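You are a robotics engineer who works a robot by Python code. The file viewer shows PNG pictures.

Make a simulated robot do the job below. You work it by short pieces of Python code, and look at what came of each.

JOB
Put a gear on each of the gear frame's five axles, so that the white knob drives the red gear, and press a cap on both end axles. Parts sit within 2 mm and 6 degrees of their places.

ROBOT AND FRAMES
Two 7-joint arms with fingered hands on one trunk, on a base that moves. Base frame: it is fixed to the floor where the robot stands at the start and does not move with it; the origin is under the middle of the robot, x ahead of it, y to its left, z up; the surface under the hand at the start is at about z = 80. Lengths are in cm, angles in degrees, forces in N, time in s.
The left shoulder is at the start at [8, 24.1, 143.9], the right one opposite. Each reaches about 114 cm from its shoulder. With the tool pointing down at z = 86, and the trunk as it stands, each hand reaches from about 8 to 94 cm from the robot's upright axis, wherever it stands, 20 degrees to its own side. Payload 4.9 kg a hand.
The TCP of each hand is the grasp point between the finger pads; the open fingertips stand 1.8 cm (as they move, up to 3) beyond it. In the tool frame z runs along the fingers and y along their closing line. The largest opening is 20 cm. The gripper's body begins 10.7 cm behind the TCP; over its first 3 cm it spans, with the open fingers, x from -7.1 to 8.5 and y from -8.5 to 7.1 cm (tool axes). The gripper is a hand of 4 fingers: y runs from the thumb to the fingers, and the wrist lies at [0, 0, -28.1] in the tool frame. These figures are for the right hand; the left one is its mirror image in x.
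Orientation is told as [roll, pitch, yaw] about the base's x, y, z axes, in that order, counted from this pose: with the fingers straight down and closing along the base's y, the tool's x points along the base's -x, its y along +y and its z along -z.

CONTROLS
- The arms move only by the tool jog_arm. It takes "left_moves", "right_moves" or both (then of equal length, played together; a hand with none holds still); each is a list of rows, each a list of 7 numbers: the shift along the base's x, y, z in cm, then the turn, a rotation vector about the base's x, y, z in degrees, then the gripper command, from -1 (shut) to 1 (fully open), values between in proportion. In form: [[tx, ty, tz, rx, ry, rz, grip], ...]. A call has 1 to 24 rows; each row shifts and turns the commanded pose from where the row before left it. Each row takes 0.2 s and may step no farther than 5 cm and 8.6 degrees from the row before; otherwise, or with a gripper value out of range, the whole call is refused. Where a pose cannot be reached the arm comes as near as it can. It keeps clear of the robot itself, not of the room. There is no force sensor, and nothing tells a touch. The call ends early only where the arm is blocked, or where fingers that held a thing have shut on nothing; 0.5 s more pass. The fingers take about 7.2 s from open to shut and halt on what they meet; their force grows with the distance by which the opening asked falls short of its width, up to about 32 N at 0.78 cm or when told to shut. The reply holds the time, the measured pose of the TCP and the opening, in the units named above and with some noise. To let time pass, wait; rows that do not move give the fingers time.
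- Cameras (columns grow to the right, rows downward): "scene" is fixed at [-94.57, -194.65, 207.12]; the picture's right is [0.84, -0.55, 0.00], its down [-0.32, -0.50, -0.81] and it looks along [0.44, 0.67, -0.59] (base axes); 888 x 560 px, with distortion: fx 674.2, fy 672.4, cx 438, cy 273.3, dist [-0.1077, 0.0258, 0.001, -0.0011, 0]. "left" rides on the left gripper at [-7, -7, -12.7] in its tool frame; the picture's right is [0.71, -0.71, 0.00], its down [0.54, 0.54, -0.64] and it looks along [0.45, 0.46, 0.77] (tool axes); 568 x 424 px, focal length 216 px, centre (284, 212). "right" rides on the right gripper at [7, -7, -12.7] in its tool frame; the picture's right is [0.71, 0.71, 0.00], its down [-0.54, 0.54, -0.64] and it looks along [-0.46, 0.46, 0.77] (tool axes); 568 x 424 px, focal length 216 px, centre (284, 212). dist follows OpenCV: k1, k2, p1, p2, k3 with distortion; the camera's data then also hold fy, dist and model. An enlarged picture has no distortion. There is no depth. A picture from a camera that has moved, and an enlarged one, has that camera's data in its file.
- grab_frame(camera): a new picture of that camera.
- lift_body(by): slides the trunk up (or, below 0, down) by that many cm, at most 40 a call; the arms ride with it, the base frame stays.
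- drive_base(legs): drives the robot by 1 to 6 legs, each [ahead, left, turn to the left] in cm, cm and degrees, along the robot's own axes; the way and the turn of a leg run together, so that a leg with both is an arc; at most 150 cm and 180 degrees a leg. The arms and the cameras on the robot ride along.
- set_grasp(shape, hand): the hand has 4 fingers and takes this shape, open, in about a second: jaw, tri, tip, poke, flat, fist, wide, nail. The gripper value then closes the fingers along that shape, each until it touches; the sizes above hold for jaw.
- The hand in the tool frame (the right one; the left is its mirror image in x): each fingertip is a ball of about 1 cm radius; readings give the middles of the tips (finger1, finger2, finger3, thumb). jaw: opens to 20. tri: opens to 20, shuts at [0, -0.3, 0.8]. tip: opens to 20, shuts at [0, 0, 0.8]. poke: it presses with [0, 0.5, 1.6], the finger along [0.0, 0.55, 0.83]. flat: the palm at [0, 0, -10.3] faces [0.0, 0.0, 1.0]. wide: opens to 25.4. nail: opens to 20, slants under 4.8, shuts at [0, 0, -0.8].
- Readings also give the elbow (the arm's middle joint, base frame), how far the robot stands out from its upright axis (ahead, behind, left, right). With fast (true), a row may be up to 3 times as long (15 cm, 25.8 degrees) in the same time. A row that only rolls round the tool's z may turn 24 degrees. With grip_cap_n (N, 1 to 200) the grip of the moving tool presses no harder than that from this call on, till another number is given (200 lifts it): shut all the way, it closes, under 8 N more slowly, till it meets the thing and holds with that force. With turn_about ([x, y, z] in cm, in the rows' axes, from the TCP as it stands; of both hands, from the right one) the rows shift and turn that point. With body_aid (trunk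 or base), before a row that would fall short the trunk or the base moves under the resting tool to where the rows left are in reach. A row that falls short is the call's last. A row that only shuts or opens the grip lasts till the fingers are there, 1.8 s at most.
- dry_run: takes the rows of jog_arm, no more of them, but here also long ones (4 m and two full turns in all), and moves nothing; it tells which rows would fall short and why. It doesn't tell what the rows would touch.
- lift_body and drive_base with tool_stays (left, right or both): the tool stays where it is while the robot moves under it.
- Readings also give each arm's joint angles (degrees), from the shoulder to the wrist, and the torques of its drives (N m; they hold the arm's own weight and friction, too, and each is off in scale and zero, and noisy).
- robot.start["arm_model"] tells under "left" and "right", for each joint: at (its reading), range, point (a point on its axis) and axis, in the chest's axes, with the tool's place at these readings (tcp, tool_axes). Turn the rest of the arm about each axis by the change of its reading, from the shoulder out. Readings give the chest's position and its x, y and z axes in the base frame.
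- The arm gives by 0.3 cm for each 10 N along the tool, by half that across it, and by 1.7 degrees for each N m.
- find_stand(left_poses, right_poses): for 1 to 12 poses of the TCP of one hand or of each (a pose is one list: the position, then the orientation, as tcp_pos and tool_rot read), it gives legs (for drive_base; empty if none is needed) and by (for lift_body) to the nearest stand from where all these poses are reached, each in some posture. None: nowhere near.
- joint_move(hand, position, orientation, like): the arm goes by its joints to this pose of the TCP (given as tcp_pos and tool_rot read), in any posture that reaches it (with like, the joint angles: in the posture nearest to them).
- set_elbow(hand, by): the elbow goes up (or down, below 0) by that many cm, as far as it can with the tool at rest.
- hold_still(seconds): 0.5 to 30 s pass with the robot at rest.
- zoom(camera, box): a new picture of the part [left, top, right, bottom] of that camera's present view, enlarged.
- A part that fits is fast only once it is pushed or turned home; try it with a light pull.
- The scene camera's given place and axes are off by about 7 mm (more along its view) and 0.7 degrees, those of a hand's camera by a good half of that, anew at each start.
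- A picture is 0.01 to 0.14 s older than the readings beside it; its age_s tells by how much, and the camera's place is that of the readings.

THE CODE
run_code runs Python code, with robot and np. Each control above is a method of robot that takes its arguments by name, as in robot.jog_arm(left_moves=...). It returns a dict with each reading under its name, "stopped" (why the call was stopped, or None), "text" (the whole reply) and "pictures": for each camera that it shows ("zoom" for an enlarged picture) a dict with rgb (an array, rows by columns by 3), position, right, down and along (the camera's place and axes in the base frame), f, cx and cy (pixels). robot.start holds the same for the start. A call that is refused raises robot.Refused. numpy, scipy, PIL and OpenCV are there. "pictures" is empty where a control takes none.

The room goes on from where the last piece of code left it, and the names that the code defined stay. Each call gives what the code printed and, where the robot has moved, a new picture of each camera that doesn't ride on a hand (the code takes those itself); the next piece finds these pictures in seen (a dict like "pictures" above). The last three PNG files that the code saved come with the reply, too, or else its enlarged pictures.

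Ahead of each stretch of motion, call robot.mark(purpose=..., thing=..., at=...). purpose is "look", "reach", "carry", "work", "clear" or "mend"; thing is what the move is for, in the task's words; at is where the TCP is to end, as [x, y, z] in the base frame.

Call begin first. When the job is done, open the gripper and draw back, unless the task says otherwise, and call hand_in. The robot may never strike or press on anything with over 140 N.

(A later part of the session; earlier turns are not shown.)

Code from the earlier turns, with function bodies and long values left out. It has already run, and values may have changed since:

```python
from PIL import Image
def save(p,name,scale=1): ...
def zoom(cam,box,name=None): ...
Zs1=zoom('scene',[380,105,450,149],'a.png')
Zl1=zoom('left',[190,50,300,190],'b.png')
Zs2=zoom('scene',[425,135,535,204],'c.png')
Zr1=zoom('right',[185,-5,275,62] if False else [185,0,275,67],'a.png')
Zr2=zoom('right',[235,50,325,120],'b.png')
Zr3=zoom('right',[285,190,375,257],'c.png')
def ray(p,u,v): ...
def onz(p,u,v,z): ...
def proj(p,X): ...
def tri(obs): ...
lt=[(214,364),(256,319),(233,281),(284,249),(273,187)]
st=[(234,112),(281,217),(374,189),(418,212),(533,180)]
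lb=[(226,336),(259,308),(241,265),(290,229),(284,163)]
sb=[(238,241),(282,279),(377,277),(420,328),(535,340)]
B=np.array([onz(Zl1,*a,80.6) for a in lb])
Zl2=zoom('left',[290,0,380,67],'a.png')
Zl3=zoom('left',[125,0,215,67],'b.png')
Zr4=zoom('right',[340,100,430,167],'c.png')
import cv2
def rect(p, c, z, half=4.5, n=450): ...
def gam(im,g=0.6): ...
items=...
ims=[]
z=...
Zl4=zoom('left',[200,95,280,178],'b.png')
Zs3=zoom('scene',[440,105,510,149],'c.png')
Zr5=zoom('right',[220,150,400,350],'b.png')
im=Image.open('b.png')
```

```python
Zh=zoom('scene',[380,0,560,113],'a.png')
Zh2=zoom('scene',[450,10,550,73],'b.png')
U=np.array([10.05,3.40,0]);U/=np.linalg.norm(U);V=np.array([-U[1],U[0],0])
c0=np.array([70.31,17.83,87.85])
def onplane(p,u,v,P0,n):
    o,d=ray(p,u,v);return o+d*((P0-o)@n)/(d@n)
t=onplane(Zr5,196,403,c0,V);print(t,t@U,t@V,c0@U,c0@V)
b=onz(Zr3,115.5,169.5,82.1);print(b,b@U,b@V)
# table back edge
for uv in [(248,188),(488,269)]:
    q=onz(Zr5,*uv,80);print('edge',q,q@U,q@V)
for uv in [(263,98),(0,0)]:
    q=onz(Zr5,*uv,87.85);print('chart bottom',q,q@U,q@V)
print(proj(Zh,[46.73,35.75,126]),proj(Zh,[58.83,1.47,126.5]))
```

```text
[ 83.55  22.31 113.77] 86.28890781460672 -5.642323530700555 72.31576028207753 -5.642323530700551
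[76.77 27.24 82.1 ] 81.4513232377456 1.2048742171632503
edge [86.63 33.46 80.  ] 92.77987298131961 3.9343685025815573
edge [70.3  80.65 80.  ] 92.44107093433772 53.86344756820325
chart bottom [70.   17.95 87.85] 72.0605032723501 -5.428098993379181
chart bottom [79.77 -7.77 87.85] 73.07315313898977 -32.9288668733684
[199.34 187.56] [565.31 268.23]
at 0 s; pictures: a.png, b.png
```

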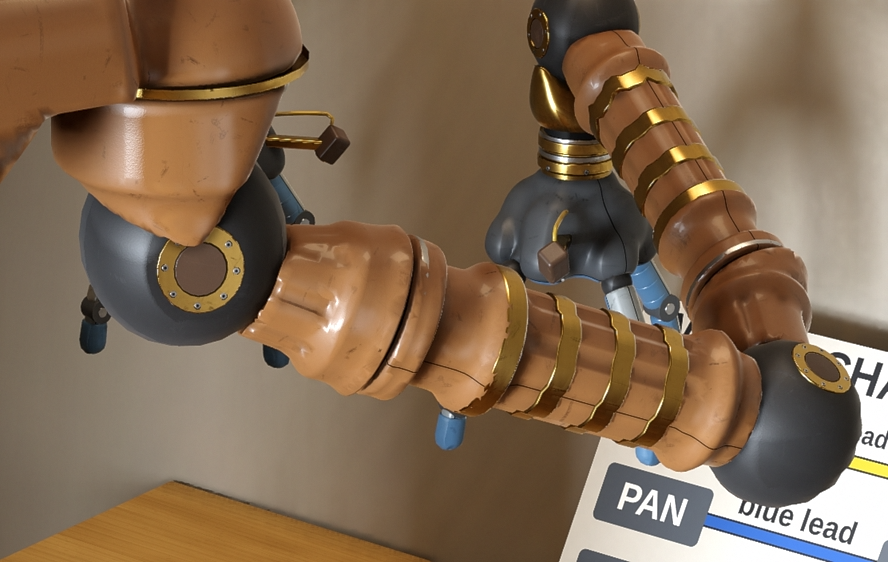

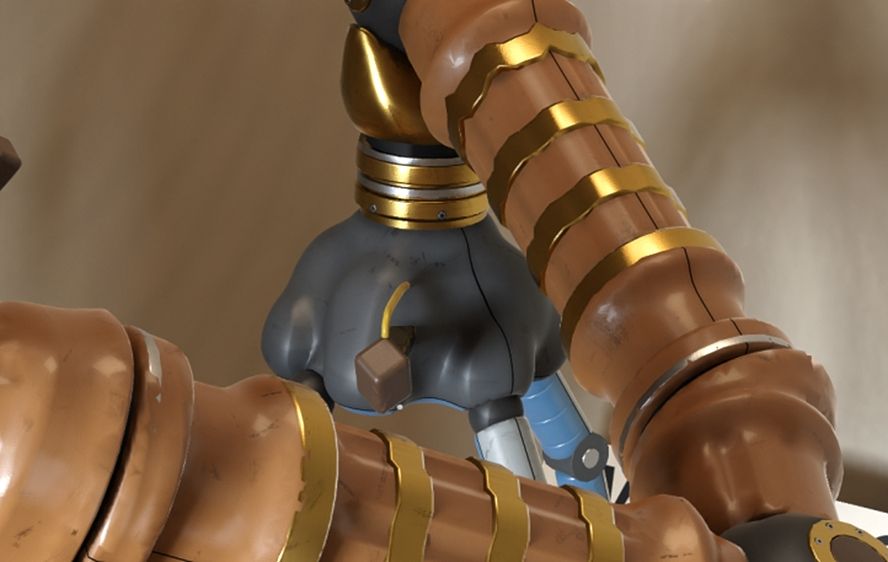

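```python
r=robot.grab_frame(camera='left');print(r.keys());print(r['text'])
P=[robot.grab_frame(camera='left')['pictures']['left'] for i in range(8)]
print(np.array([p['position'] for p in P]));print(np.array([p['along'] for p in P])*100)
print(robot.dry_run(left_moves=[[26,2,-22,0,0,-116.4,-0.5],[4,-10.5,-8,0,0,0,-0.5],[0,0,-3,0,0,0,-0.5],[-30,24,7,0,0,-37,-0.5],[10,-64,-5,0,0,0,-0.5]])['text'])
F0=[zoom('left',b) for b in ([70,30,165,101],[405,30,500,101],[160,240,255,311],[320,240,415,311])]
Image.fromarray(np.vstack([np.hstack([F0[0]['rgb'],F0[1]['rgb']]),np.hstack([F0[2]['rgb'],F0[3]['rgb']])])).save('a.png')
print([(p['f'],p['cx'],p['cy']) for p in F0])
```

```text
dict_keys(['stopped', 'text', 'taken', 'pictures'])
taken
[[ 53.51  28.87 128.18]
 [ 53.51  28.87 128.18]
 [ 53.51  28.87 128.18]
 [ 53.51  28.87 128.18]
 [ 53.51  28.87 128.18]
 [ 53.51  28.87 128.18]
 [ 53.51  28.87 128.18]
 [ 53.51  28.87 128.18]]
[[-45.46  45.27 -76.71]
 [-45.46  45.27 -76.71]
 [-45.46  45.27 -76.71]
 [-45.46  45.27 -76.71]
 [-45.46  45.27 -76.71]
 [-45.46  45.27 -76.71]
 [-45.46  45.27 -76.71]
 [-45.46  45.27 -76.71]]
left hand would fall short: row 1, 2, 3, 4, 5 (row 1: joint 1, 2 at its end (1 is at the shoulder); short by 23.7 cm and 81.0 degrees; the last pose is in reach with the trunk moved by 5.0 cm; with body_aid the robot looks for a place from which the rows are in reach)
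left fingertips at the last pose, as now bent (base frame): [[46.7, -17.7, 83.9], [61.5, -22.7, 83.9], [66.4, -7.9, 83.9], [51.6, -3.0, 83.9]]
[(1291.9, 1278.3, 1086.9), (1291.9, -722.3, 1086.9), (1291.9, 740.8, -167.2), (1291.9, -214.6, -167.2)]
at 0 s; pictures: scene, a.png
```

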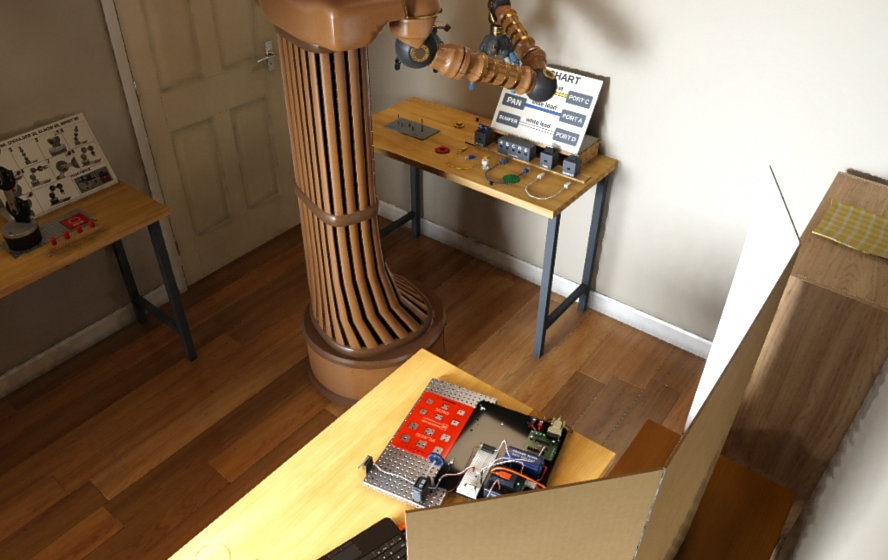

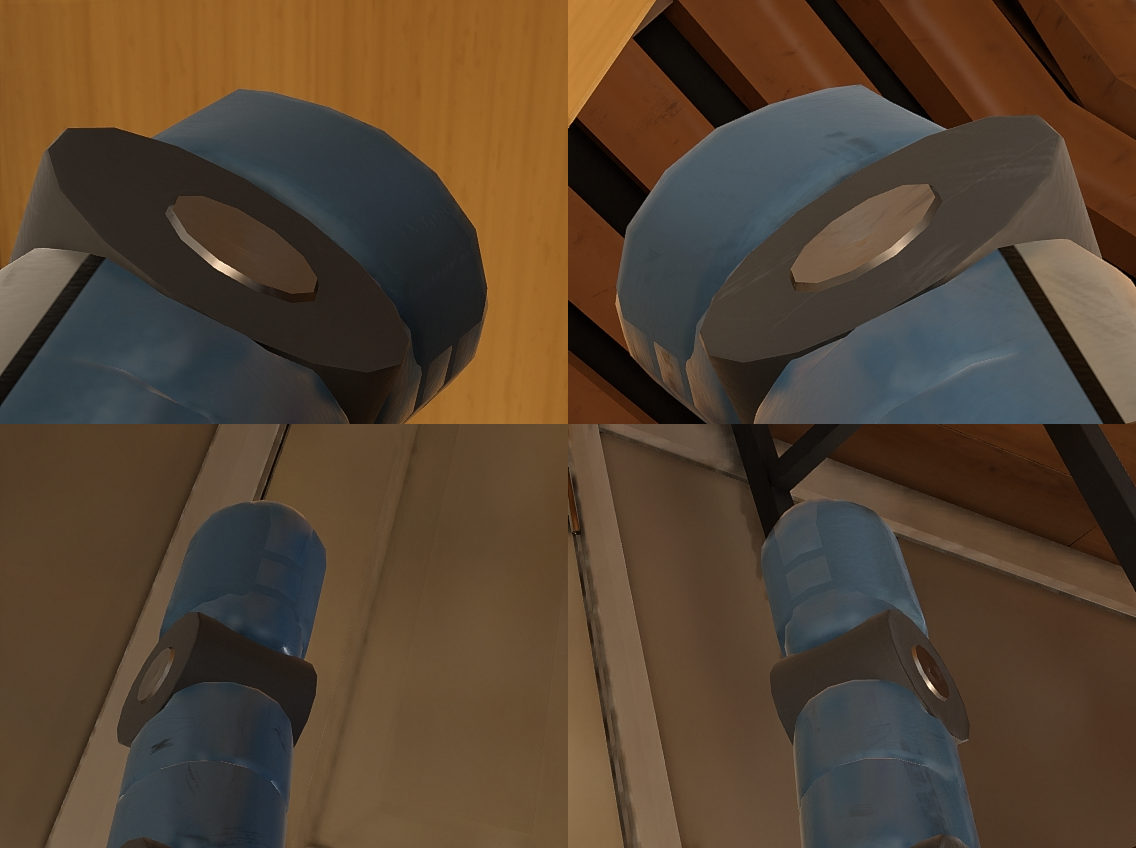

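```python
from scipy.spatial.transform import Rotation as Rot
from scipy.optimize import least_squares
AM=robot.start['arm_model'];S=dict(robot.start)
R0=np.diag([-1.,1,-1])
def Rtool(rpy): return Rot.from_euler('xyz',rpy,degrees=True).as_matrix()@R0
def fk(q,h='left',st=None):
    st=st or S;m=AM[h];R=np.eye(3);t=np.zeros(3);pts=[]
    for i in range(7):
        a=np.array(m['axis'][i]);a=a/np.linalg.norm(a);p=np.array(m['point'][i])
        pts.append(R@p+t)
        Ri=Rot.from_rotvec(a*np.radians(q[i]-m['at'][i])).as_matrix()
        t=R@(p-Ri@p)+t;R=R@Ri
    C=np.array(st['chest axes']).T;c=np.array(st['chest position'])
    return C@(R@np.array(m['tcp'])+t)+c, C@R@np.array(m['tool_axes']).T,[C@p+c for p in pts]
def ik(pos,rpy,q0,h='left',w=0.003):
    rg=np.array(AM[h]['range']);q0=np.array(q0,float)
    def f(q):
        p,R,_=fk(q,h);return np.r_[p-pos,30*Rot.from_matrix(R@Rtool(rpy).T).as_rotvec(),w*(q-q0)]
    s=least_squares(f,np.clip(q0,rg[:,0]+1,rg[:,1]-1),bounds=(rg[:,0],rg[:,1]));return s.x,np.linalg.norm(s.fun[:6])
print(fk(S['left_joint angles'])[0])
like=[50,55,-60,110,60,-100,0]
for pos,yaw in [((54,44,102),-90),((73,38,93),-116),((77,27.3,82.6),-116),((46,51,84),-153),((54,0,84),-116),((57,-13.7,82.6),-116),((48,-12.7,82),-116),((48.6,22,82.6),-116)]:
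    q,e=ik(np.array(pos),[0,0,yaw],like);print(pos,q.round(0),round(e,2),fk(q)[2][3])
q1,_=ik(np.array((54,44,102)),[0,0,-90],like);q0=np.array(S['left_joint angles'])
for s in np.linspace(0,1,11):
    p,R,pts=fk(q0+(q1-q0)*s);print(round(s,1),p,R[:,2],pts[3])
print(robot.find_stand(left_poses=[[77,27.3,82.6,0,0,-116],[46,51,84,0,0,-153],[57,-13.7,82.6,0,0,-116],[79,39.5,82,0,0,-116]])['text'])
for rows in ([[0,0,-15,0,0,-60,1]],[[0,0,-15,0,0,-60,1],[7,8,0,0,0,-30,1]],[[0,0,-22,0,0,-60,1],[12,2,0,0,0,-30,1],[14,0,0,0,0,-26,1]]):
    print(robot.dry_run(left_moves=rows)['text'])
```

```text
[ 46.32  35.75 115.82]
(54, 44, 102) [  81.   49.  -80.  117.   55. -115.   25.] 0.0 [ 17.72  57.13 114.81]
(73, 38, 93) [ 52.  52. -72.  83.  49. -99.  -5.] 0.0 [ 33.49  50.06 117.26]
(77, 27.3, 82.6) [ 36.  49. -72.  66.  46. -87.  -1.] 0.0 [ 38.38  41.64 115.59]
(46, 51, 84) [  97.   60. -112.  110.   54.  -82.  -42.] 0.0 [  7.04  62.53 120.41]
(54, 0, 84) [  33.   32.  -84.  102.   33. -103.   32.] 0.0 [ 30.64  33.77 106.16]
(57, -13.7, 82.6) [  6.  40. -74.  82.  39. -95.  41.] 0.0 [ 38.28  23.32 110.56]
(48, -12.7, 82) [  13.   32.  -79.   96.   32. -100.   45.] 0.0 [ 32.51  25.59 106.15]
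(48.6, 22, 82.6) [  75.   43. -113.  117.   39.  -95.   23.] 0.0 [ 19.63  51.69 110.22]
0.0 [ 46.32  35.75 115.82] [ 0.  0. -1.] [ 20.87  63.77 126.83]
0.1 [ 35.85  36.29 103.39] [-0.25 -0.18 -0.95] [  8.42  60.84 117.84]
0.2 [27.77 29.06 95.67] [-0.37 -0.42 -0.83] [ -0.58  52.71 110.23]
0.3 [25.7  18.02 93.19] [-0.37 -0.62 -0.69] [ -4.04  41.99 104.43]
0.4 [29.86  7.96 95.25] [-0.31 -0.76 -0.57] [ -1.59  31.97 100.68]
0.5 [ 37.89   2.17 100.08] [-0.21 -0.83 -0.52] [ 5.39 25.57 99.03]
0.6 [ 46.77   1.7  105.41] [-0.1  -0.82 -0.56] [14.24 24.52 99.34]
0.7 [ 54.31   6.14 109.07] [ 0.02 -0.74 -0.67] [ 21.96  28.93 101.37]
0.8 [ 59.18  14.96 109.64] [ 0.12 -0.56 -0.82] [ 25.95  37.48 104.8 ]
0.9 [ 59.87  27.91 106.92] [ 0.13 -0.29 -0.95] [ 24.63  47.8  109.35]
1.0 [ 54.  44. 102.] [-0. -0. -1.] [ 17.72  57.13 114.81]
legs: [[15.0, 0.0, 0.0]]
by: 0.0
every row is in reach
left fingertips at the last pose, as now bent (base frame): [[52.1, 26.2, 99.9], [56.1, 41.2, 99.9], [41.1, 45.2, 99.9], [37.0, 30.2, 99.9]]
every row is in reach
left fingertips at the last pose, as now bent (base frame): [[53.6, 32.7, 99.9], [64.6, 43.7, 99.9], [53.6, 54.7, 99.9], [42.6, 43.7, 99.9]]
left hand would fall short: row 3 (row 3: joint 1 at its end (1 is at the shoulder); short by 14.0 cm and 27.0 degrees; another posture of the arm reaches the last pose; with body_aid the robot looks for a place from which the rows are in reach)
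left fingertips at the last pose, as now bent (base frame): [[67.7, 27.8, 92.9], [82.4, 32.9, 92.9], [77.4, 47.6, 92.9], [62.7, 42.5, 92.9]]
at 0 s; pictures: scene
```

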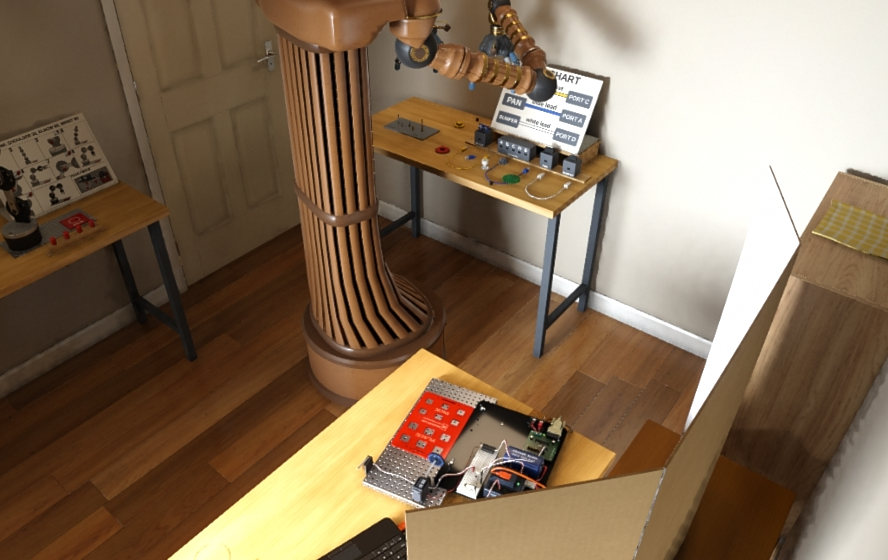

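```python
q1,e=ik(np.array((56,43,105)),[0,0,-100],[70,62,-75,105,60,-100,10]);print(q1,e)
robot.mark(purpose='reach',thing='blue gear',at=[77,27.3,82.7])
LOG=[]
def show(r):
    global S
    S={k:v for k,v in r.items() if k!='pictures'};LOG.append(S)
    print('t',r['clock'],'stopped',r['stopped'],'| L',r['left_tcp_pos'],r['left_tool_rot'],'w',r['left_grip_width'],'\n tips',r['left_fingertips'],'\n q',r['left_joint angles'],'tau',r['left_joint torques'])
try:
    r=robot.joint_move(hand='left',position=[56,43,105],orientation=[0,0,-100],like=[float(x) for x in q1]);show(r);print(r['text'])
    V1=robot.grab_frame(camera='left')['pictures']['left'];save(V1,'a.png',2)
except robot.Refused as e: print('refused',e)
```

```text
[  77.17   57.48  -81.33  116.23   62.93 -110.6    21.53] 0.00048365435941903726
refused it found no way there; nothing moved
at 0 s; pictures: scene
```

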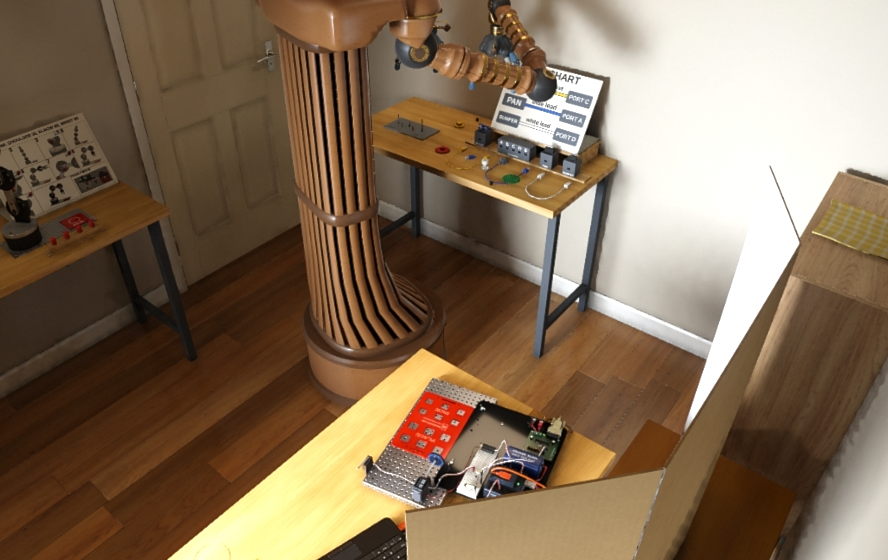

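```python
S0=dict(S)
def stand(dx,dy,th,dz=0):
    Rz=Rot.from_euler('z',th,degrees=True).as_matrix()
    st=dict(S0);st['chest axes']=(Rz@np.array(S0['chest axes']).T).T;st['chest position']=Rz@np.array(S0['chest position'])+[dx,dy,dz];return st
def segd(a,b,c,d):
    s=np.linspace(0,1,200)[:,None];A=a+(b-a)*s;B=c+(d-c)*s
    return np.min(np.linalg.norm(A[:,None]-B[None],axis=-1))
cam=np.array([-94.57,-194.65,207.12])
for dx,dy,th,dz in [(0,0,-45,0),(0,0,-50,0),(6,-2,-35,0),(6,-2,-40,0),(7,-8,-30,0),(6,-2,-45,0)]:
    S=stand(dx,dy,th,dz);_,_,pts=fk(S0['right_joint angles'],'right')
    print('---',dx,dy,th,'LOS dist',round(segd(cam,np.array([48,48,83.]),pts[1],pts[3]),1),'right tcp',fk(S0['right_joint angles'],'right')[0])
    for pos,yaw in [((73,38,93),-116),((77,27.3,82.6),-116),((46,51,84),-153),((46,51,95),-63),((54,0,84),-116),((57,-13.7,82.6),-116),((57,-13.7,93),-116),((48,-12.7,82),-116),((48.6,22,82.6),-116),((48.6,22,95),-116),((52,10,95),-116)]:
        q,e=ik(np.array(pos),[0,0,yaw],[-80,-45,90,110,45,-95,0]);print(pos,q.round(0),round(e,2),fk(q)[2][3])
S=S0
```

```text
--- 0 0 -45 LOS dist 7.6 right tcp [ 42.27 -40.39 116.17]
(73, 38, 93) [ -54.  -52.   94.  101.   52. -100.  -11.] 0.0 [ 32.48  45.49 116.25]
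(77, 27.3, 82.6) [-65. -45.  90.  93.  45. -92.  -4.] 0.0 [ 37.5   39.88 112.37]
(46, 51, 84) [-16. -66.  64. 111.  57. -76. -62.] 0.0 [  6.37  48.12 123.97]
(46, 51, 95) [  -9.  -45.   88.  120.   49. -109.   15.] 0.0 [  7.7   39.38 112.17]
(54, 0, 84) [ -61.  -39.   57.  127.   33. -101.   38.] 0.0 [ 33.71  35.93 107.83]
(57, -13.7, 82.6) [ -86.  -24.   76.  114.   24. -106.   37.] 0.0 [ 37.22  21.86 102.59]
(57, -13.7, 93) [ -97.  -34.   86.  124.   38. -115.   50.] 0.0 [ 44.96  23.27 106.59]
(48, -12.7, 82) [ -76.  -29.   56.  123.   25. -104.   49.] 0.0 [ 36.04  26.5  103.65]
(48.6, 22, 82.6) [-32. -60.  46. 131.  39. -83.  18.] 0.0 [ 17.6   48.32 118.85]
(48.6, 22, 95) [-31. -60.  60. 144.  49. -99.  19.] 0.0 [ 17.04  48.69 119.53]
(52, 10, 95) [ -49.  -48.   63.  142.   44. -109.   33.] 0.0 [ 28.93  42.74 112.27]
--- 0 0 -50 LOS dist 5.2 right tcp [ 38.59 -43.92 116.17]
(73, 38, 93) [ -47.  -52.   94.  101.   53. -100.  -13.] 0.0 [ 32.2   43.91 116.43]
(77, 27.3, 82.6) [-57. -46.  89.  93.  46. -91.  -6.] 0.0 [ 37.14  38.65 112.54]
(46, 51, 84) [ -9. -66.  65. 109.  58. -76. -65.] 0.0 [  6.62  45.82 124.03]
(46, 51, 95) [  -4.  -45.   90.  118.   49. -109.   12.] 0.0 [  8.34  37.35 112.3 ]
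(54, 0, 84) [-54. -43.  54. 129.  34. -98.  38.] 0.0 [ 34.05  36.27 109.4 ]
(57, -13.7, 82.6) [ -76.  -27.   70.  117.   27. -105.   39.] 0.0 [ 38.26  22.6  103.44]
(57, -13.7, 93) [ -87.  -34.   82.  126.   38. -115.   49.] 0.0 [ 44.7   23.18 106.59]
(48, -12.7, 82) [ -69.  -33.   52.  125.   26. -102.   52.] 0.0 [ 37.44  27.08 104.91]
(48.6, 22, 82.6) [-26. -62.  46. 131.  40. -81.  16.] 0.0 [ 17.17  47.19 120.58]
(48.6, 22, 95) [-23. -63.  59. 144.  50. -96.  16.] 0.0 [ 15.9   47.48 121.46]
(52, 10, 95) [ -41.  -51.   61.  143.   45. -106.   32.] 0.0 [ 28.23  42.84 114.25]
--- 6 -2 -35 LOS dist 15.3 right tcp [ 54.64 -34.44 116.17]
(73, 38, 93) [ -59.  -50.   90.  108.   52. -101.   -8.] 0.0 [ 32.98  47.31 115.37]
(77, 27.3, 82.6) [-69. -44.  85.  99.  44. -93.  -2.] 0.0 [ 38.13  41.79 111.22]
(46, 51, 84) [-20. -66.  61. 115.  55. -77. -63.] 0.0 [  6.33  47.92 123.8 ]
(46, 51, 95) [ -12.  -49.   81.  125.   51. -107.   16.] 0.0 [  7.01  40.28 113.82]
(54, 0, 84) [ -70.  -38.   51.  130.   29. -102.   41.] 0.0 [ 36.04  37.05 107.  ]
(57, -13.7, 82.6) [ -93.  -21.   71.  116.   21. -108.   39.] 0.0 [ 38.61  22.36 101.56]
(57, -13.7, 93) [-107.  -33.   81.  127.   37. -115.   54.] 0.53 [ 47.78  24.59 105.95]
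(48, -12.7, 82) [ -85.  -27.   51.  124.   21. -106.   52.] 0.0 [ 38.23  26.94 102.71]
(48.6, 22, 82.6) [-39. -60.  41. 135.  35. -83.  20.] 0.0 [ 18.82  49.69 118.86]
(48.6, 22, 95) [-39. -61.  55. 147.  47. -98.  21.] 0.8 [ 19.23  50.64 120.18]
(52, 10, 95) [ -57.  -47.   57.  146.   41. -110.   37.] 0.0 [ 31.29  44.06 111.58]
--- 6 -2 -40 LOS dist 13.5 right tcp [ 51.63 -38.56 116.17]
(73, 38, 93) [ -51.  -51.   90.  108.   52. -101.  -10.] 0.0 [ 32.65  45.94 115.64]
(77, 27.3, 82.6) [-61. -44.  83. 100.  44. -93.  -3.] 0.0 [ 37.81  40.88 111.54]
(46, 51, 84) [-13. -66.  62. 114.  56. -77. -66.] 0.0 [  6.61  45.52 123.86]
(46, 51, 95) [  -6.  -49.   83.  123.   51. -106.   13.] 0.0 [  7.49  38.35 114.26]
(54, 0, 84) [ -63.  -42.   48.  132.   30. -100.   42.] 0.0 [ 36.82  37.6  108.55]
(57, -13.7, 82.6) [ -84.  -25.   65.  119.   23. -107.   42.] 0.0 [ 40.51  23.49 102.52]
(57, -13.7, 93) [ -99.  -35.   78.  129.   38. -115.   56.] 0.0 [ 49.21  24.39 106.59]
(48, -12.7, 82) [ -79.  -30.   47.  127.   23. -104.   55.] 0.0 [ 40.12  27.55 103.81]
(48.6, 22, 82.6) [-32. -63.  40. 135.  35. -81.  19.] 0.0 [ 18.55  48.75 120.78]
(48.6, 22, 95) [-31. -65.  54. 147.  48. -94.  19.] 1.03 [ 18.36  49.77 122.61]
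(52, 10, 95) [ -51.  -51.   56.  147.   42. -107.   37.] 0.5 [ 31.53  44.58 113.89]
--- 7 -8 -30 LOS dist 16.9 right tcp [ 58.28 -36.08 116.17]
(73, 38, 93) [ -63.  -52.   92.  104.   53. -100.  -13.] 0.0 [ 32.21  43.92 116.37]
(77, 27.3, 82.6) [-73. -45.  86.  97.  45. -92.  -6.] 0.0 [ 37.12  38.66 112.03]
(46, 51, 84) [-26. -66.  64. 110.  58. -76. -68.] 0.0 [  6.84  44.28 124.  ]
(46, 51, 95) [ -20.  -46.   88.  119.   50. -108.   10.] 0.0 [  8.56  36.31 112.9 ]
(54, 0, 84) [ -68.  -41.   49.  131.   30. -100.   36.] 0.0 [ 33.    35.58 108.36]
(57, -13.7, 82.6) [ -89.  -25.   64.  119.   23. -107.   38.] 0.0 [ 37.71  22.11 102.5 ]
(57, -13.7, 93) [-105.  -35.   77.  129.   38. -115.   52.] 0.0 [ 46.41  23.71 106.59]
(48, -12.7, 82) [ -82.  -31.   46.  127.   22. -104.   50.] 0.0 [ 36.71  26.76 104.  ]
(48.6, 22, 82.6) [-39. -61.  44. 133.  37. -82.  12.] 0.0 [ 15.31  45.11 119.56]
(48.6, 22, 95) [-37. -62.  57. 146.  48. -97.  13.] 0.0 [ 14.53  45.53 120.58]
(52, 10, 95) [ -56.  -50.   58.  146.   43. -108.   30.] 0.0 [ 27.19  41.76 113.23]
--- 6 -2 -45 LOS dist 11.5 right tcp [ 48.27 -42.39 116.17]
(73, 38, 93) [ -44.  -52.   89.  108.   53. -101.  -12.] 0.0 [ 32.34  44.44 115.98]
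(77, 27.3, 82.6) [-53. -45.  82. 101.  45. -92.  -4.] 0.0 [ 37.49  39.88 112.02]
(46, 51, 84) [ -7. -66.  63. 112.  57. -77. -69.] 0.0 [  7.02  43.19 123.93]
(46, 51, 95) [  -1.  -50.   84.  121.   52. -106.   10.] 0.0 [  8.16  36.32 114.47]
(54, 0, 84) [-56. -45.  46. 134.  31. -98.  43.] 0.0 [ 37.27  37.92 110.19]
(57, -13.7, 82.6) [ -76.  -29.   60.  122.   26. -105.   45.] 0.0 [ 42.17  24.4  103.66]
(57, -13.7, 93) [ -89.  -35.   74.  132.   38. -115.   56.] 0.0 [ 49.03  24.36 106.61]
(48, -12.7, 82) [ -72.  -34.   44.  129.   23. -102.   57.] 0.0 [ 41.68  27.99 105.02]
(48.6, 22, 82.6) [-26. -66.  39. 135.  36. -78.  18.] 0.0 [ 18.18  47.53 122.68]
(48.6, 22, 95) [-22. -66.  54. 147.  49. -93.  15.] 1.01 [ 16.27  47.34 123.41]
(52, 10, 95) [ -44.  -55.   55.  147.   45. -103.   36.] 1.18 [ 31.62  44.85 116.43]
at 0 s; pictures: none, as the robot has not moved
```

```python
CMD={'p':np.array(S0['left_tcp_pos'],float),'yaw':0.0,'w':20.0}
def g(w): return float(np.clip(w/10-1,-1,1))
def plan(wps,w=None,vmax=4.0,rmax=7.5,nmin=1,ease=True):
    """wps: list of (x,y,z,yaw); smooth rows through them"""
    P=np.array([np.r_[CMD['p'],CMD['yaw']]]+[list(x) for x in wps],float)
    d=np.diff(P,axis=0);c=np.maximum(np.maximum(np.linalg.norm(d[:,:3],axis=1)/vmax,abs(d[:,3])/rmax),1e-6)
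    T=np.r_[0,np.cumsum(c)];n=max(nmin,int(np.ceil(T[-1]+(1 if ease and T[-1]>1.5 else 0))))
    v=np.ones(n)
    if ease and n>2: v[0]=v[-1]=0.5
    s=np.r_[0,np.cumsum(v)]/v.sum()*T[-1]
    Q=np.stack([np.interp(s,T,P[:,i]) for i in range(4)],1);D=np.diff(Q,axis=0)
    w=CMD['w'] if w is None else w
    return [[float(a[0]),float(a[1]),float(a[2]),0.,0.,float(a[3]),g(w)] for a in D],P[-1],w
def go(wps,w=None,cap=None,**k):
    rows,end,w=plan(wps,w,**k)
    kw={} if cap is None else {'grip_cap_n':cap}
    for i in range(0,len(rows),24):
        r=robot.jog_arm(left_moves=rows[i:i+24],**kw)
        if r['stopped']: print('STOPPED',r['text']);break
    CMD['p']=end[:3];CMD['yaw']=end[3];CMD['w']=w
    show(r);print(' cmd',end,'err',np.array(r['left_tcp_pos'])-end[:3]);return r
rows,_,_=plan([(55,42,99,-90)],5.5,nmin=18)
d=robot.dry_run(left_moves=rows);print(d['text'])
if 'every row is in reach' in d['text']:
    r=go([(55,42,99,-90)],5.5,nmin=18);print(r['text']);print(r['pictures'].keys())
    V1=robot.grab_frame(camera='left')['pictures']['left'];save(V1,'a.png',2);S1=dict(S)
```

```text
every row is in reach
left fingertips at the last pose, as now bent (base frame): [[54.9, 31.0, 98.4], [65.9, 42.0, 98.4], [54.9, 53.0, 98.4], [43.9, 41.9, 98.4]]
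t 4.2 stopped None | L [54.85, 42.15, 99.11] [0.0, 0.2, -89.9] w 5.47 
 tips [[-3.74, -0.03, 0.8], [0.02, 3.74, 0.82], [3.71, 0.05, 0.79], [0.04, -3.69, 0.85]] 
 q [-99.3, -57.9, 89.1, 116.6, 60.1, -103.0, 32.8] tau [-0.48, -24.58, 8.72, 4.48, -0.1, 0.0, 0.37]
 cmd [ 55.  42.  99. -90.] err [-0.15  0.15  0.11]
clock: 4.2
left_tcp_pos: [54.85, 42.15, 99.11]
left_tool_rot: [0.0, 0.2, -89.9]
left_grip_width: 5.47
left_shape: jaw
left_fingertips: [[-3.74, -0.03, 0.8], [0.02, 3.74, 0.82], [3.71, 0.05, 0.79], [0.04, -3.69, 0.85]]
left_joint angles: [-99.3, -57.9, 89.1, 116.6, 60.1, -103.0, 32.8]
left_joint torques: [-0.48, -24.58, 8.72, 4.48, -0.1, 0.0, 0.37]
left_elbow: [18.11, 60.81, 120.29]
right_tcp_pos: [58.8, 1.29, 116.01]
right_tool_rot: [-0.1, 0.1, 0.0]
right_grip_width: 20.01
right_shape: jaw
right_fingertips: [[10.93, 0.01, 0.8], [-0.03, 10.85, 0.76], [-10.91, 0.1, 0.86], [0.0, -11.02, 0.76]]
right_joint angles: [21.1, 66.9, -70.0, 109.9, 73.0, -115.4, -9.3]
right_joint torques: [-1.09, 28.93, 13.05, 4.08, -0.23, -0.15, 0.0]
right_elbow: [48.49, -35.39, 127.75]
left joints allow a turn about the tool's z of: [200.0, -150.0]
trunk travel left (down, up): [-45.7, 38.3]
robot x, y, heading: [0.06, 0.23, -0.2]
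stands out: [70.8, 30.0, 70.3, 43.2]
chest position: [0.7, 0.36, 143.86]
chest axes: [[1.0, 0.0, -0.0041], [0.0, 1.0, -0.0016], [0.0041, 0.0016, 1.0]]
dict_keys([])
at 4 s; pictures: scene, a.png
```

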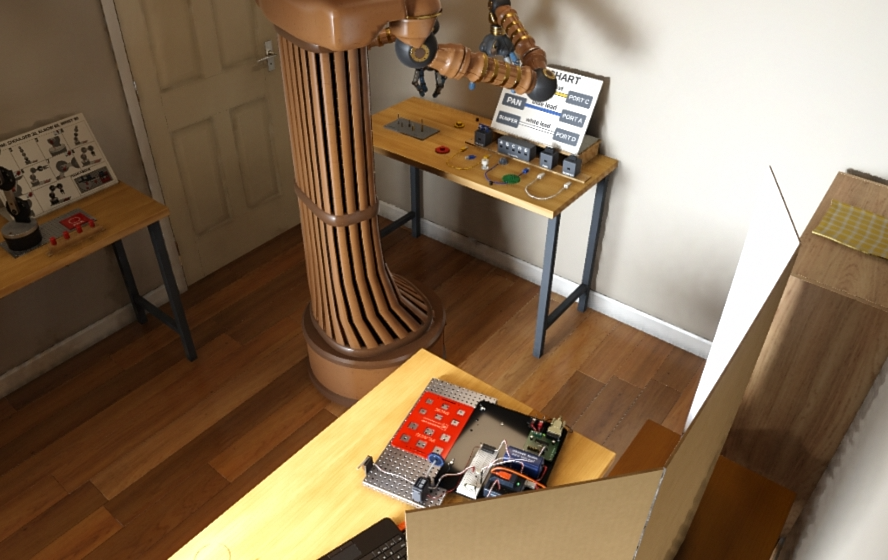

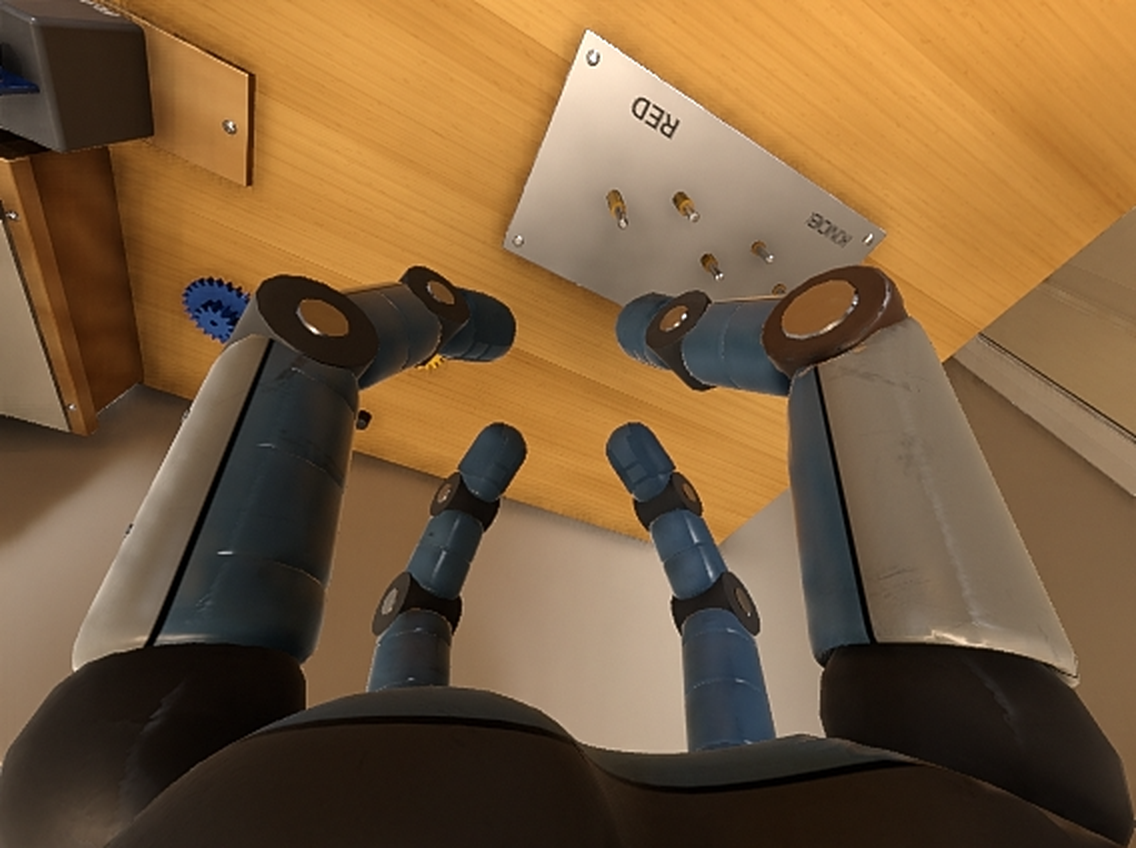

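```python
import time
def pano(k=4,box=(0,0,568,424),cam='left'):
    base=robot.grab_frame(camera=cam)['pictures'][cam]
    W,H=568*k,424*k;f=base['f']*k;cx=base['cx']*k;cy=base['cy']*k
    out=cv2.resize(np.asarray(base['rgb']).astype(np.uint8),(W,H),interpolation=cv2.INTER_CUBIC)
    tw,th=568/k,424/k
    nx=int(np.ceil((box[2]-box[0])/tw-1e-6));ny=int(np.ceil((box[3]-box[1])/th-1e-6))
    for y0 in np.linspace(box[1],max(box[1],box[3]-th),ny):
        for x0 in np.linspace(box[0],max(box[0],box[2]-tw),nx):
            z=zoom(cam,[x0,y0,x0+tw,y0+th]);s=f/z['f']
            M=np.array([[s,0,cx-s*z['cx']+0.5*s-0.5],[0,s,cy-s*z['cy']+0.5*s-0.5]])
            im=cv2.warpAffine(np.asarray(z['rgb']).astype(np.uint8),M,(W,H),flags=cv2.INTER_CUBIC,borderMode=cv2.BORDER_REPLICATE)
            m=cv2.warpAffine(np.ones(z['rgb'].shape[:2],np.uint8),M,(W,H),flags=cv2.INTER_NEAREST)>0
            out[m]=im[m]
    p=dict(base);p.update(rgb=out,f=f,cx=cx,cy=cy,S=dict(S),k=k,cmd=np.r_[CMD['p'],CMD['yaw']]);return p
def crop(p,box,name=None,scale=1,gm=1,grid=0):
    x0,y0,x1,y1=[int(b) for b in box]
    im=np.array(Image.fromarray(np.asarray(p['rgb']).astype(np.uint8)).crop((x0,y0,x1,y1)))
    im=gam(cv2.resize(im,None,fx=scale,fy=scale,interpolation=cv2.INTER_CUBIC if scale>=1 else cv2.INTER_AREA),gm)
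    if name: Image.fromarray(im).save(name)
    return im
t=time.time();P1=pano(4,(0,0,568,318));print(time.time()-t)
crop(P1,(950,0,1850,700),'a.png',1.5)
crop(P1,(0,0,1136,950),'b.png',1,0.8)
Zh3=zoom('scene',[380,45,480,108],'c.png')
Rt=Rtool(S['left_tool_rot']);print(Rt.T@(P1['position']-S['left_tcp_pos']),[Rt.T@P1[k] *100 for k in('right','down','along')])
Rt=Rtool(S0['left_tool_rot']);print(Rt.T@(Zl1['position']-S0['left_tcp_pos']),[Rt.T@Zl1[k]*100 for k in('right','down','along')])
```

```text
6.6180260181427
[ -7.07  -7.   -12.58] [array([ 70.61, -70.81,   0.1 ]), array([ 54.31,  54.06, -64.24]), array([45.43, 45.43, 76.63])]
[ -6.75  -6.89 -12.62] [array([ 70.76, -70.66,   0.04]), array([ 54.29,  54.31, -64.06]), array([45.25, 45.35, 76.79])]
at 4 s; pictures: a.png, b.png, c.png
```

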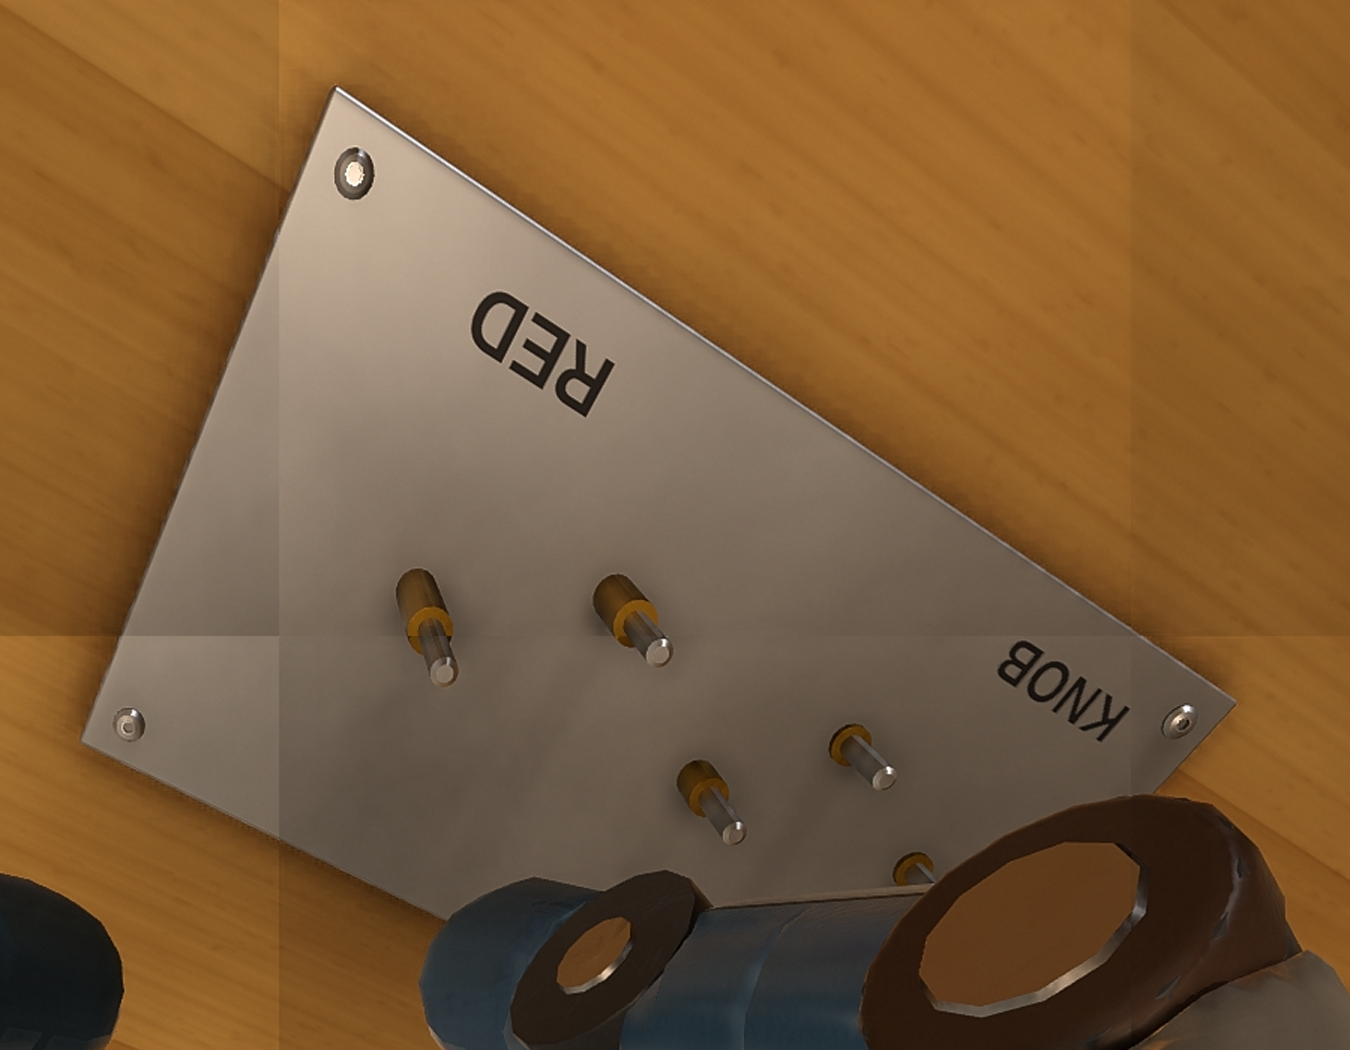

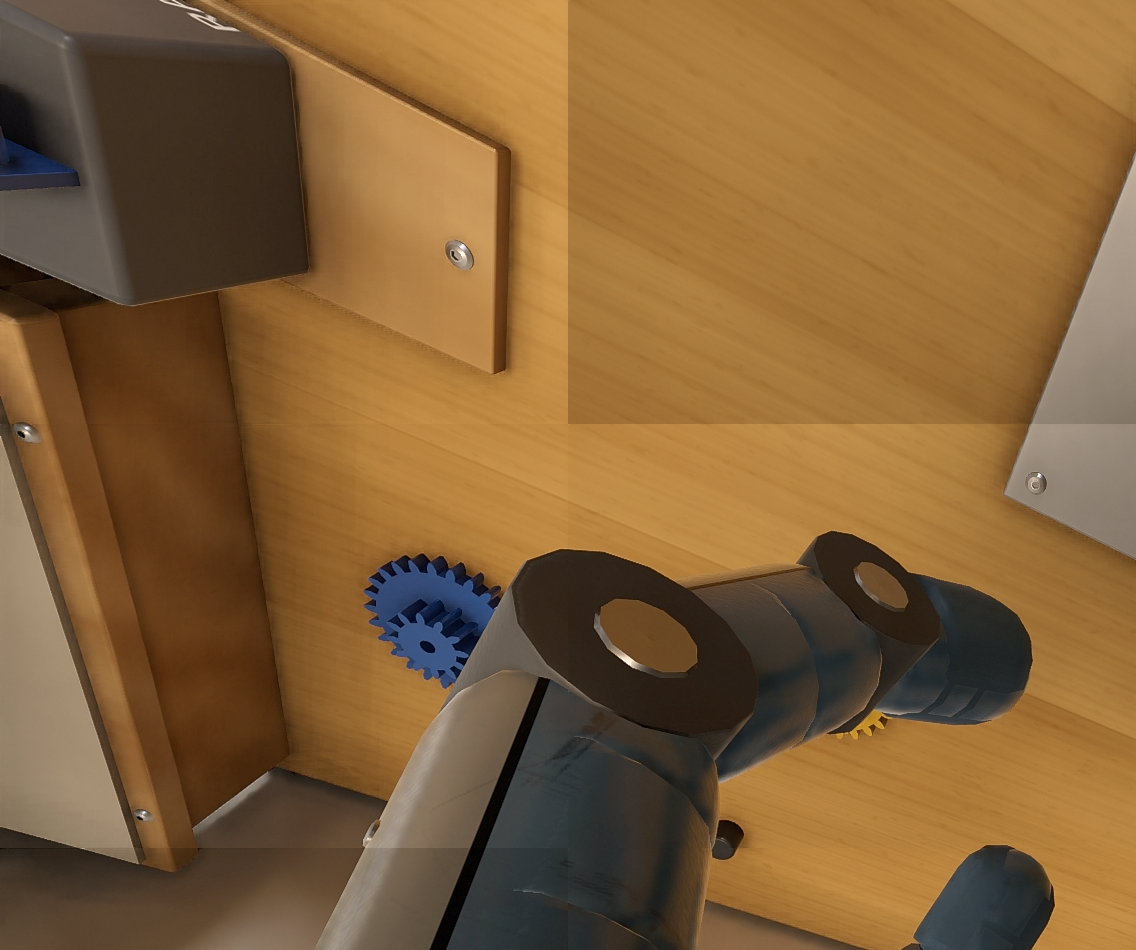

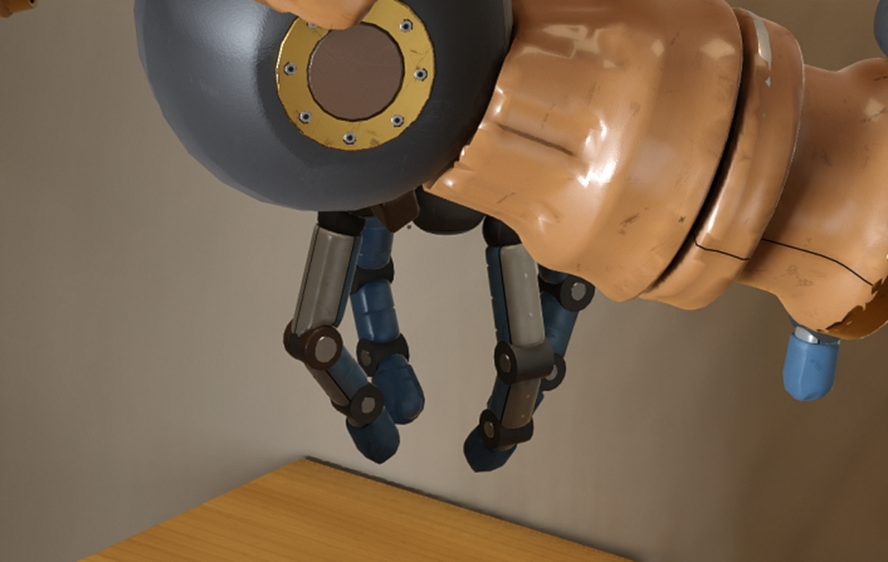

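```python
a_=np.array([7,7,11.85]);a_=np.array([0.4535,0.4535,0.7672]);a_/=np.linalg.norm(a_);r_=np.array([1,-1,0])/2**.5;d_=np.cross(a_,r_)
RC=np.stack([r_,d_,a_],1);TC=np.array([-7,-7,-12.7])
def camR(p): return np.stack([p['right'],p['down'],p['along']],1)
def tcp_from_cam(p):
    R=camR(p)@RC.T;return p['position']-R@TC,Rot.from_matrix(R@R0).as_euler('xyz',degrees=True)
print(tcp_from_cam(Zl1),tcp_from_cam(P1),fk(S0['left_joint angles'],st=S0)[0],fk(S1['left_joint angles'],st=S1)[0])
def toolcam(p):
    q=dict(p);q.update(position=TC,right=RC[:,0],down=RC[:,1],along=RC[:,2]);return q
T1=toolcam(P1)
for y in(-1.1,-1.3):
    print(onplane(T1,647,637,np.array([0,y,0]),np.array([0,1,0])),onplane(T1,880,586,np.array([0,y,0]),np.array([0,1,0])))
    print(onplane(T1,950+1032/1.5,925/1.5,np.array([y,0,0]),np.array([1,0,0])),onplane(T1,950+595/1.5,953/1.5,np.array([y,0,0]),np.array([1,0,0])))
uvz=lambda q:(q.round(2),round(q@U,2),round(q@V,2))
print('blue',uvz(onz(P1,428,647,82)),tri([(P1,428,647),(Zr3,115.5,169.5)]))
for uv in[(218,293),(289,753)]: print('side foot',uvz(onz(P1,*uv,80)))
for uv in[(22,322),(177,871)]: print('top edge',uvz(onz(P1,*uv,87.5)),uvz(onz(P1,*uv,88)))
print(tri([(P1,22,322),(Zr3,115,38)]))
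print('range top',uvz(tri([(Zs3,495,237),(Zr3,233,20)])[0]))
def c1(u,v): return 950+u/1.5,v/1.5
for a,b in zip([(884,776),(734,832),(658,652),(444,672)],[(520,621),(448,491),(615.5,382),(580,174)]):
    print(tri([(P1,*c1(*a)),(Zl4,b[0]/2,b[1]/2)]))
```

```text
(array([ 46.49,  35.86, 115.48]), array([-0.02,  0.04,  0.06])) (array([54.86, 42.09, 99.01]), array([  0.1 ,   0.22, -89.82])) [ 46.32  35.75 115.82] [54.6  42.06 99.32]
[-7.64 -1.1  -5.14] [-6.05 -1.1  -1.32]
[-1.1  -7.84 -4.99] [-1.1  -5.23 -1.62]
[-7.62 -1.3  -5.4 ] [-6.09 -1.3  -1.71]
[-1.3  -7.81 -5.26] [-1.3  -5.29 -1.99]
blue (array([77.3 , 27.08, 82.  ]), np.float64(81.9), np.float64(0.88)) (array([76.77, 27.16, 82.36]), [0.13, 0.13])
side foot (array([70.95, 17.9 , 80.  ]), np.float64(72.94), np.float64(-5.78))
side foot (array([89.05, 23.98, 80.  ]), np.float64(92.04), np.float64(-5.82))
top edge (array([69.53, 18.76, 87.5 ]), np.float64(71.88), np.float64(-4.51)) (array([69.08, 19.1 , 88.  ]), np.float64(71.56), np.float64(-4.05))
top edge (array([88.31, 25.05, 87.5 ]), np.float64(91.68), np.float64(-4.58)) (array([87.48, 25.25, 88.  ]), np.float64(90.96), np.float64(-4.11))
(array([69.64, 18.68, 87.38]), [0.0, 0.0])
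range top (array([65.29, 19.25, 90.02]), np.float64(68.01), np.float64(-2.69))
(array([45.11, 54.38, 77.77]), [0.09, 0.09])
(array([48.57, 51.8 , 80.02]), [0.01, 0.01])
(array([47.53, 46.83, 80.69]), [0.11, 0.11])
(array([50.84, 42.84, 84.28]), [0.16, 0.16])
at 4 s; pictures: none, as the robot has not moved
```

```python
r=robot.drive_base(legs=[[5.4,-5.6,-42]],tool_stays='left');show(r);print(r['text'])
V2=robot.grab_frame(camera='left')['pictures']['left'];print(tcp_from_cam(V2))
P2=pano(4,(0,0,568,318));crop(P2,(950,0,1850,700),'a.png',1.5)
```

```text
t 10.7 stopped None | L [55.63, 40.87, 99.08] [-0.1, 0.1, -91.3] w 5.47 
 tips [[-3.74, -0.03, 0.8], [0.02, 3.74, 0.82], [3.71, 0.05, 0.79], [0.04, -3.69, 0.85]] 
 q [-25.5, -65.3, 82.2, 120.9, 64.8, -96.2, 8.6] tau [-1.44, -24.8, 9.08, 3.89, -0.07, 0.1, 0.32]
clock: 10.7
left_tcp_pos: [55.63, 40.87, 99.08]
left_tool_rot: [-0.1, 0.1, -91.3]
left_grip_width: 5.47
left_shape: jaw
left_fingertips: [[-3.74, -0.03, 0.8], [0.02, 3.74, 0.82], [3.71, 0.05, 0.79], [0.04, -3.69, 0.85]]
left_joint angles: [-25.5, -65.3, 82.2, 120.9, 64.8, -96.2, 8.6]
left_joint torques: [-1.44, -24.8, 9.08, 3.89, -0.07, 0.1, 0.32]
left_elbow: [14.38, 44.22, 124.53]
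right_tcp_pos: [46.46, -46.26, 116.14]
right_tool_rot: [0.0, 0.1, -43.2]
right_grip_width: 20.01
right_shape: jaw
right_fingertips: [[10.93, 0.01, 0.8], [-0.03, 10.85, 0.76], [-10.91, 0.1, 0.86], [0.0, -11.02, 0.76]]
right_joint angles: [21.1, 66.9, -70.0, 109.4, 73.0, -115.3, -9.6]
right_joint torques: [-0.37, 29.39, 12.96, 4.82, -0.36, -0.15, -0.15]
right_elbow: [13.59, -65.96, 127.55]
trunk travel left (down, up): [-45.6, 38.4]
robot x, y, heading: [2.89, -6.81, -42.9]
stands out: [70.8, 35.2, 78.4, 43.2]
chest position: [3.15, -7.03, 143.88]
chest axes: [[0.7285, -0.6851, -0.0017], [0.6851, 0.7285, -0.0014], [0.0022, -0.0002, 1.0]]
(array([55.77, 40.73, 99.13]), array([ -0.08,   0.21, -91.32]))
at 11 s; pictures: scene, a.png
```

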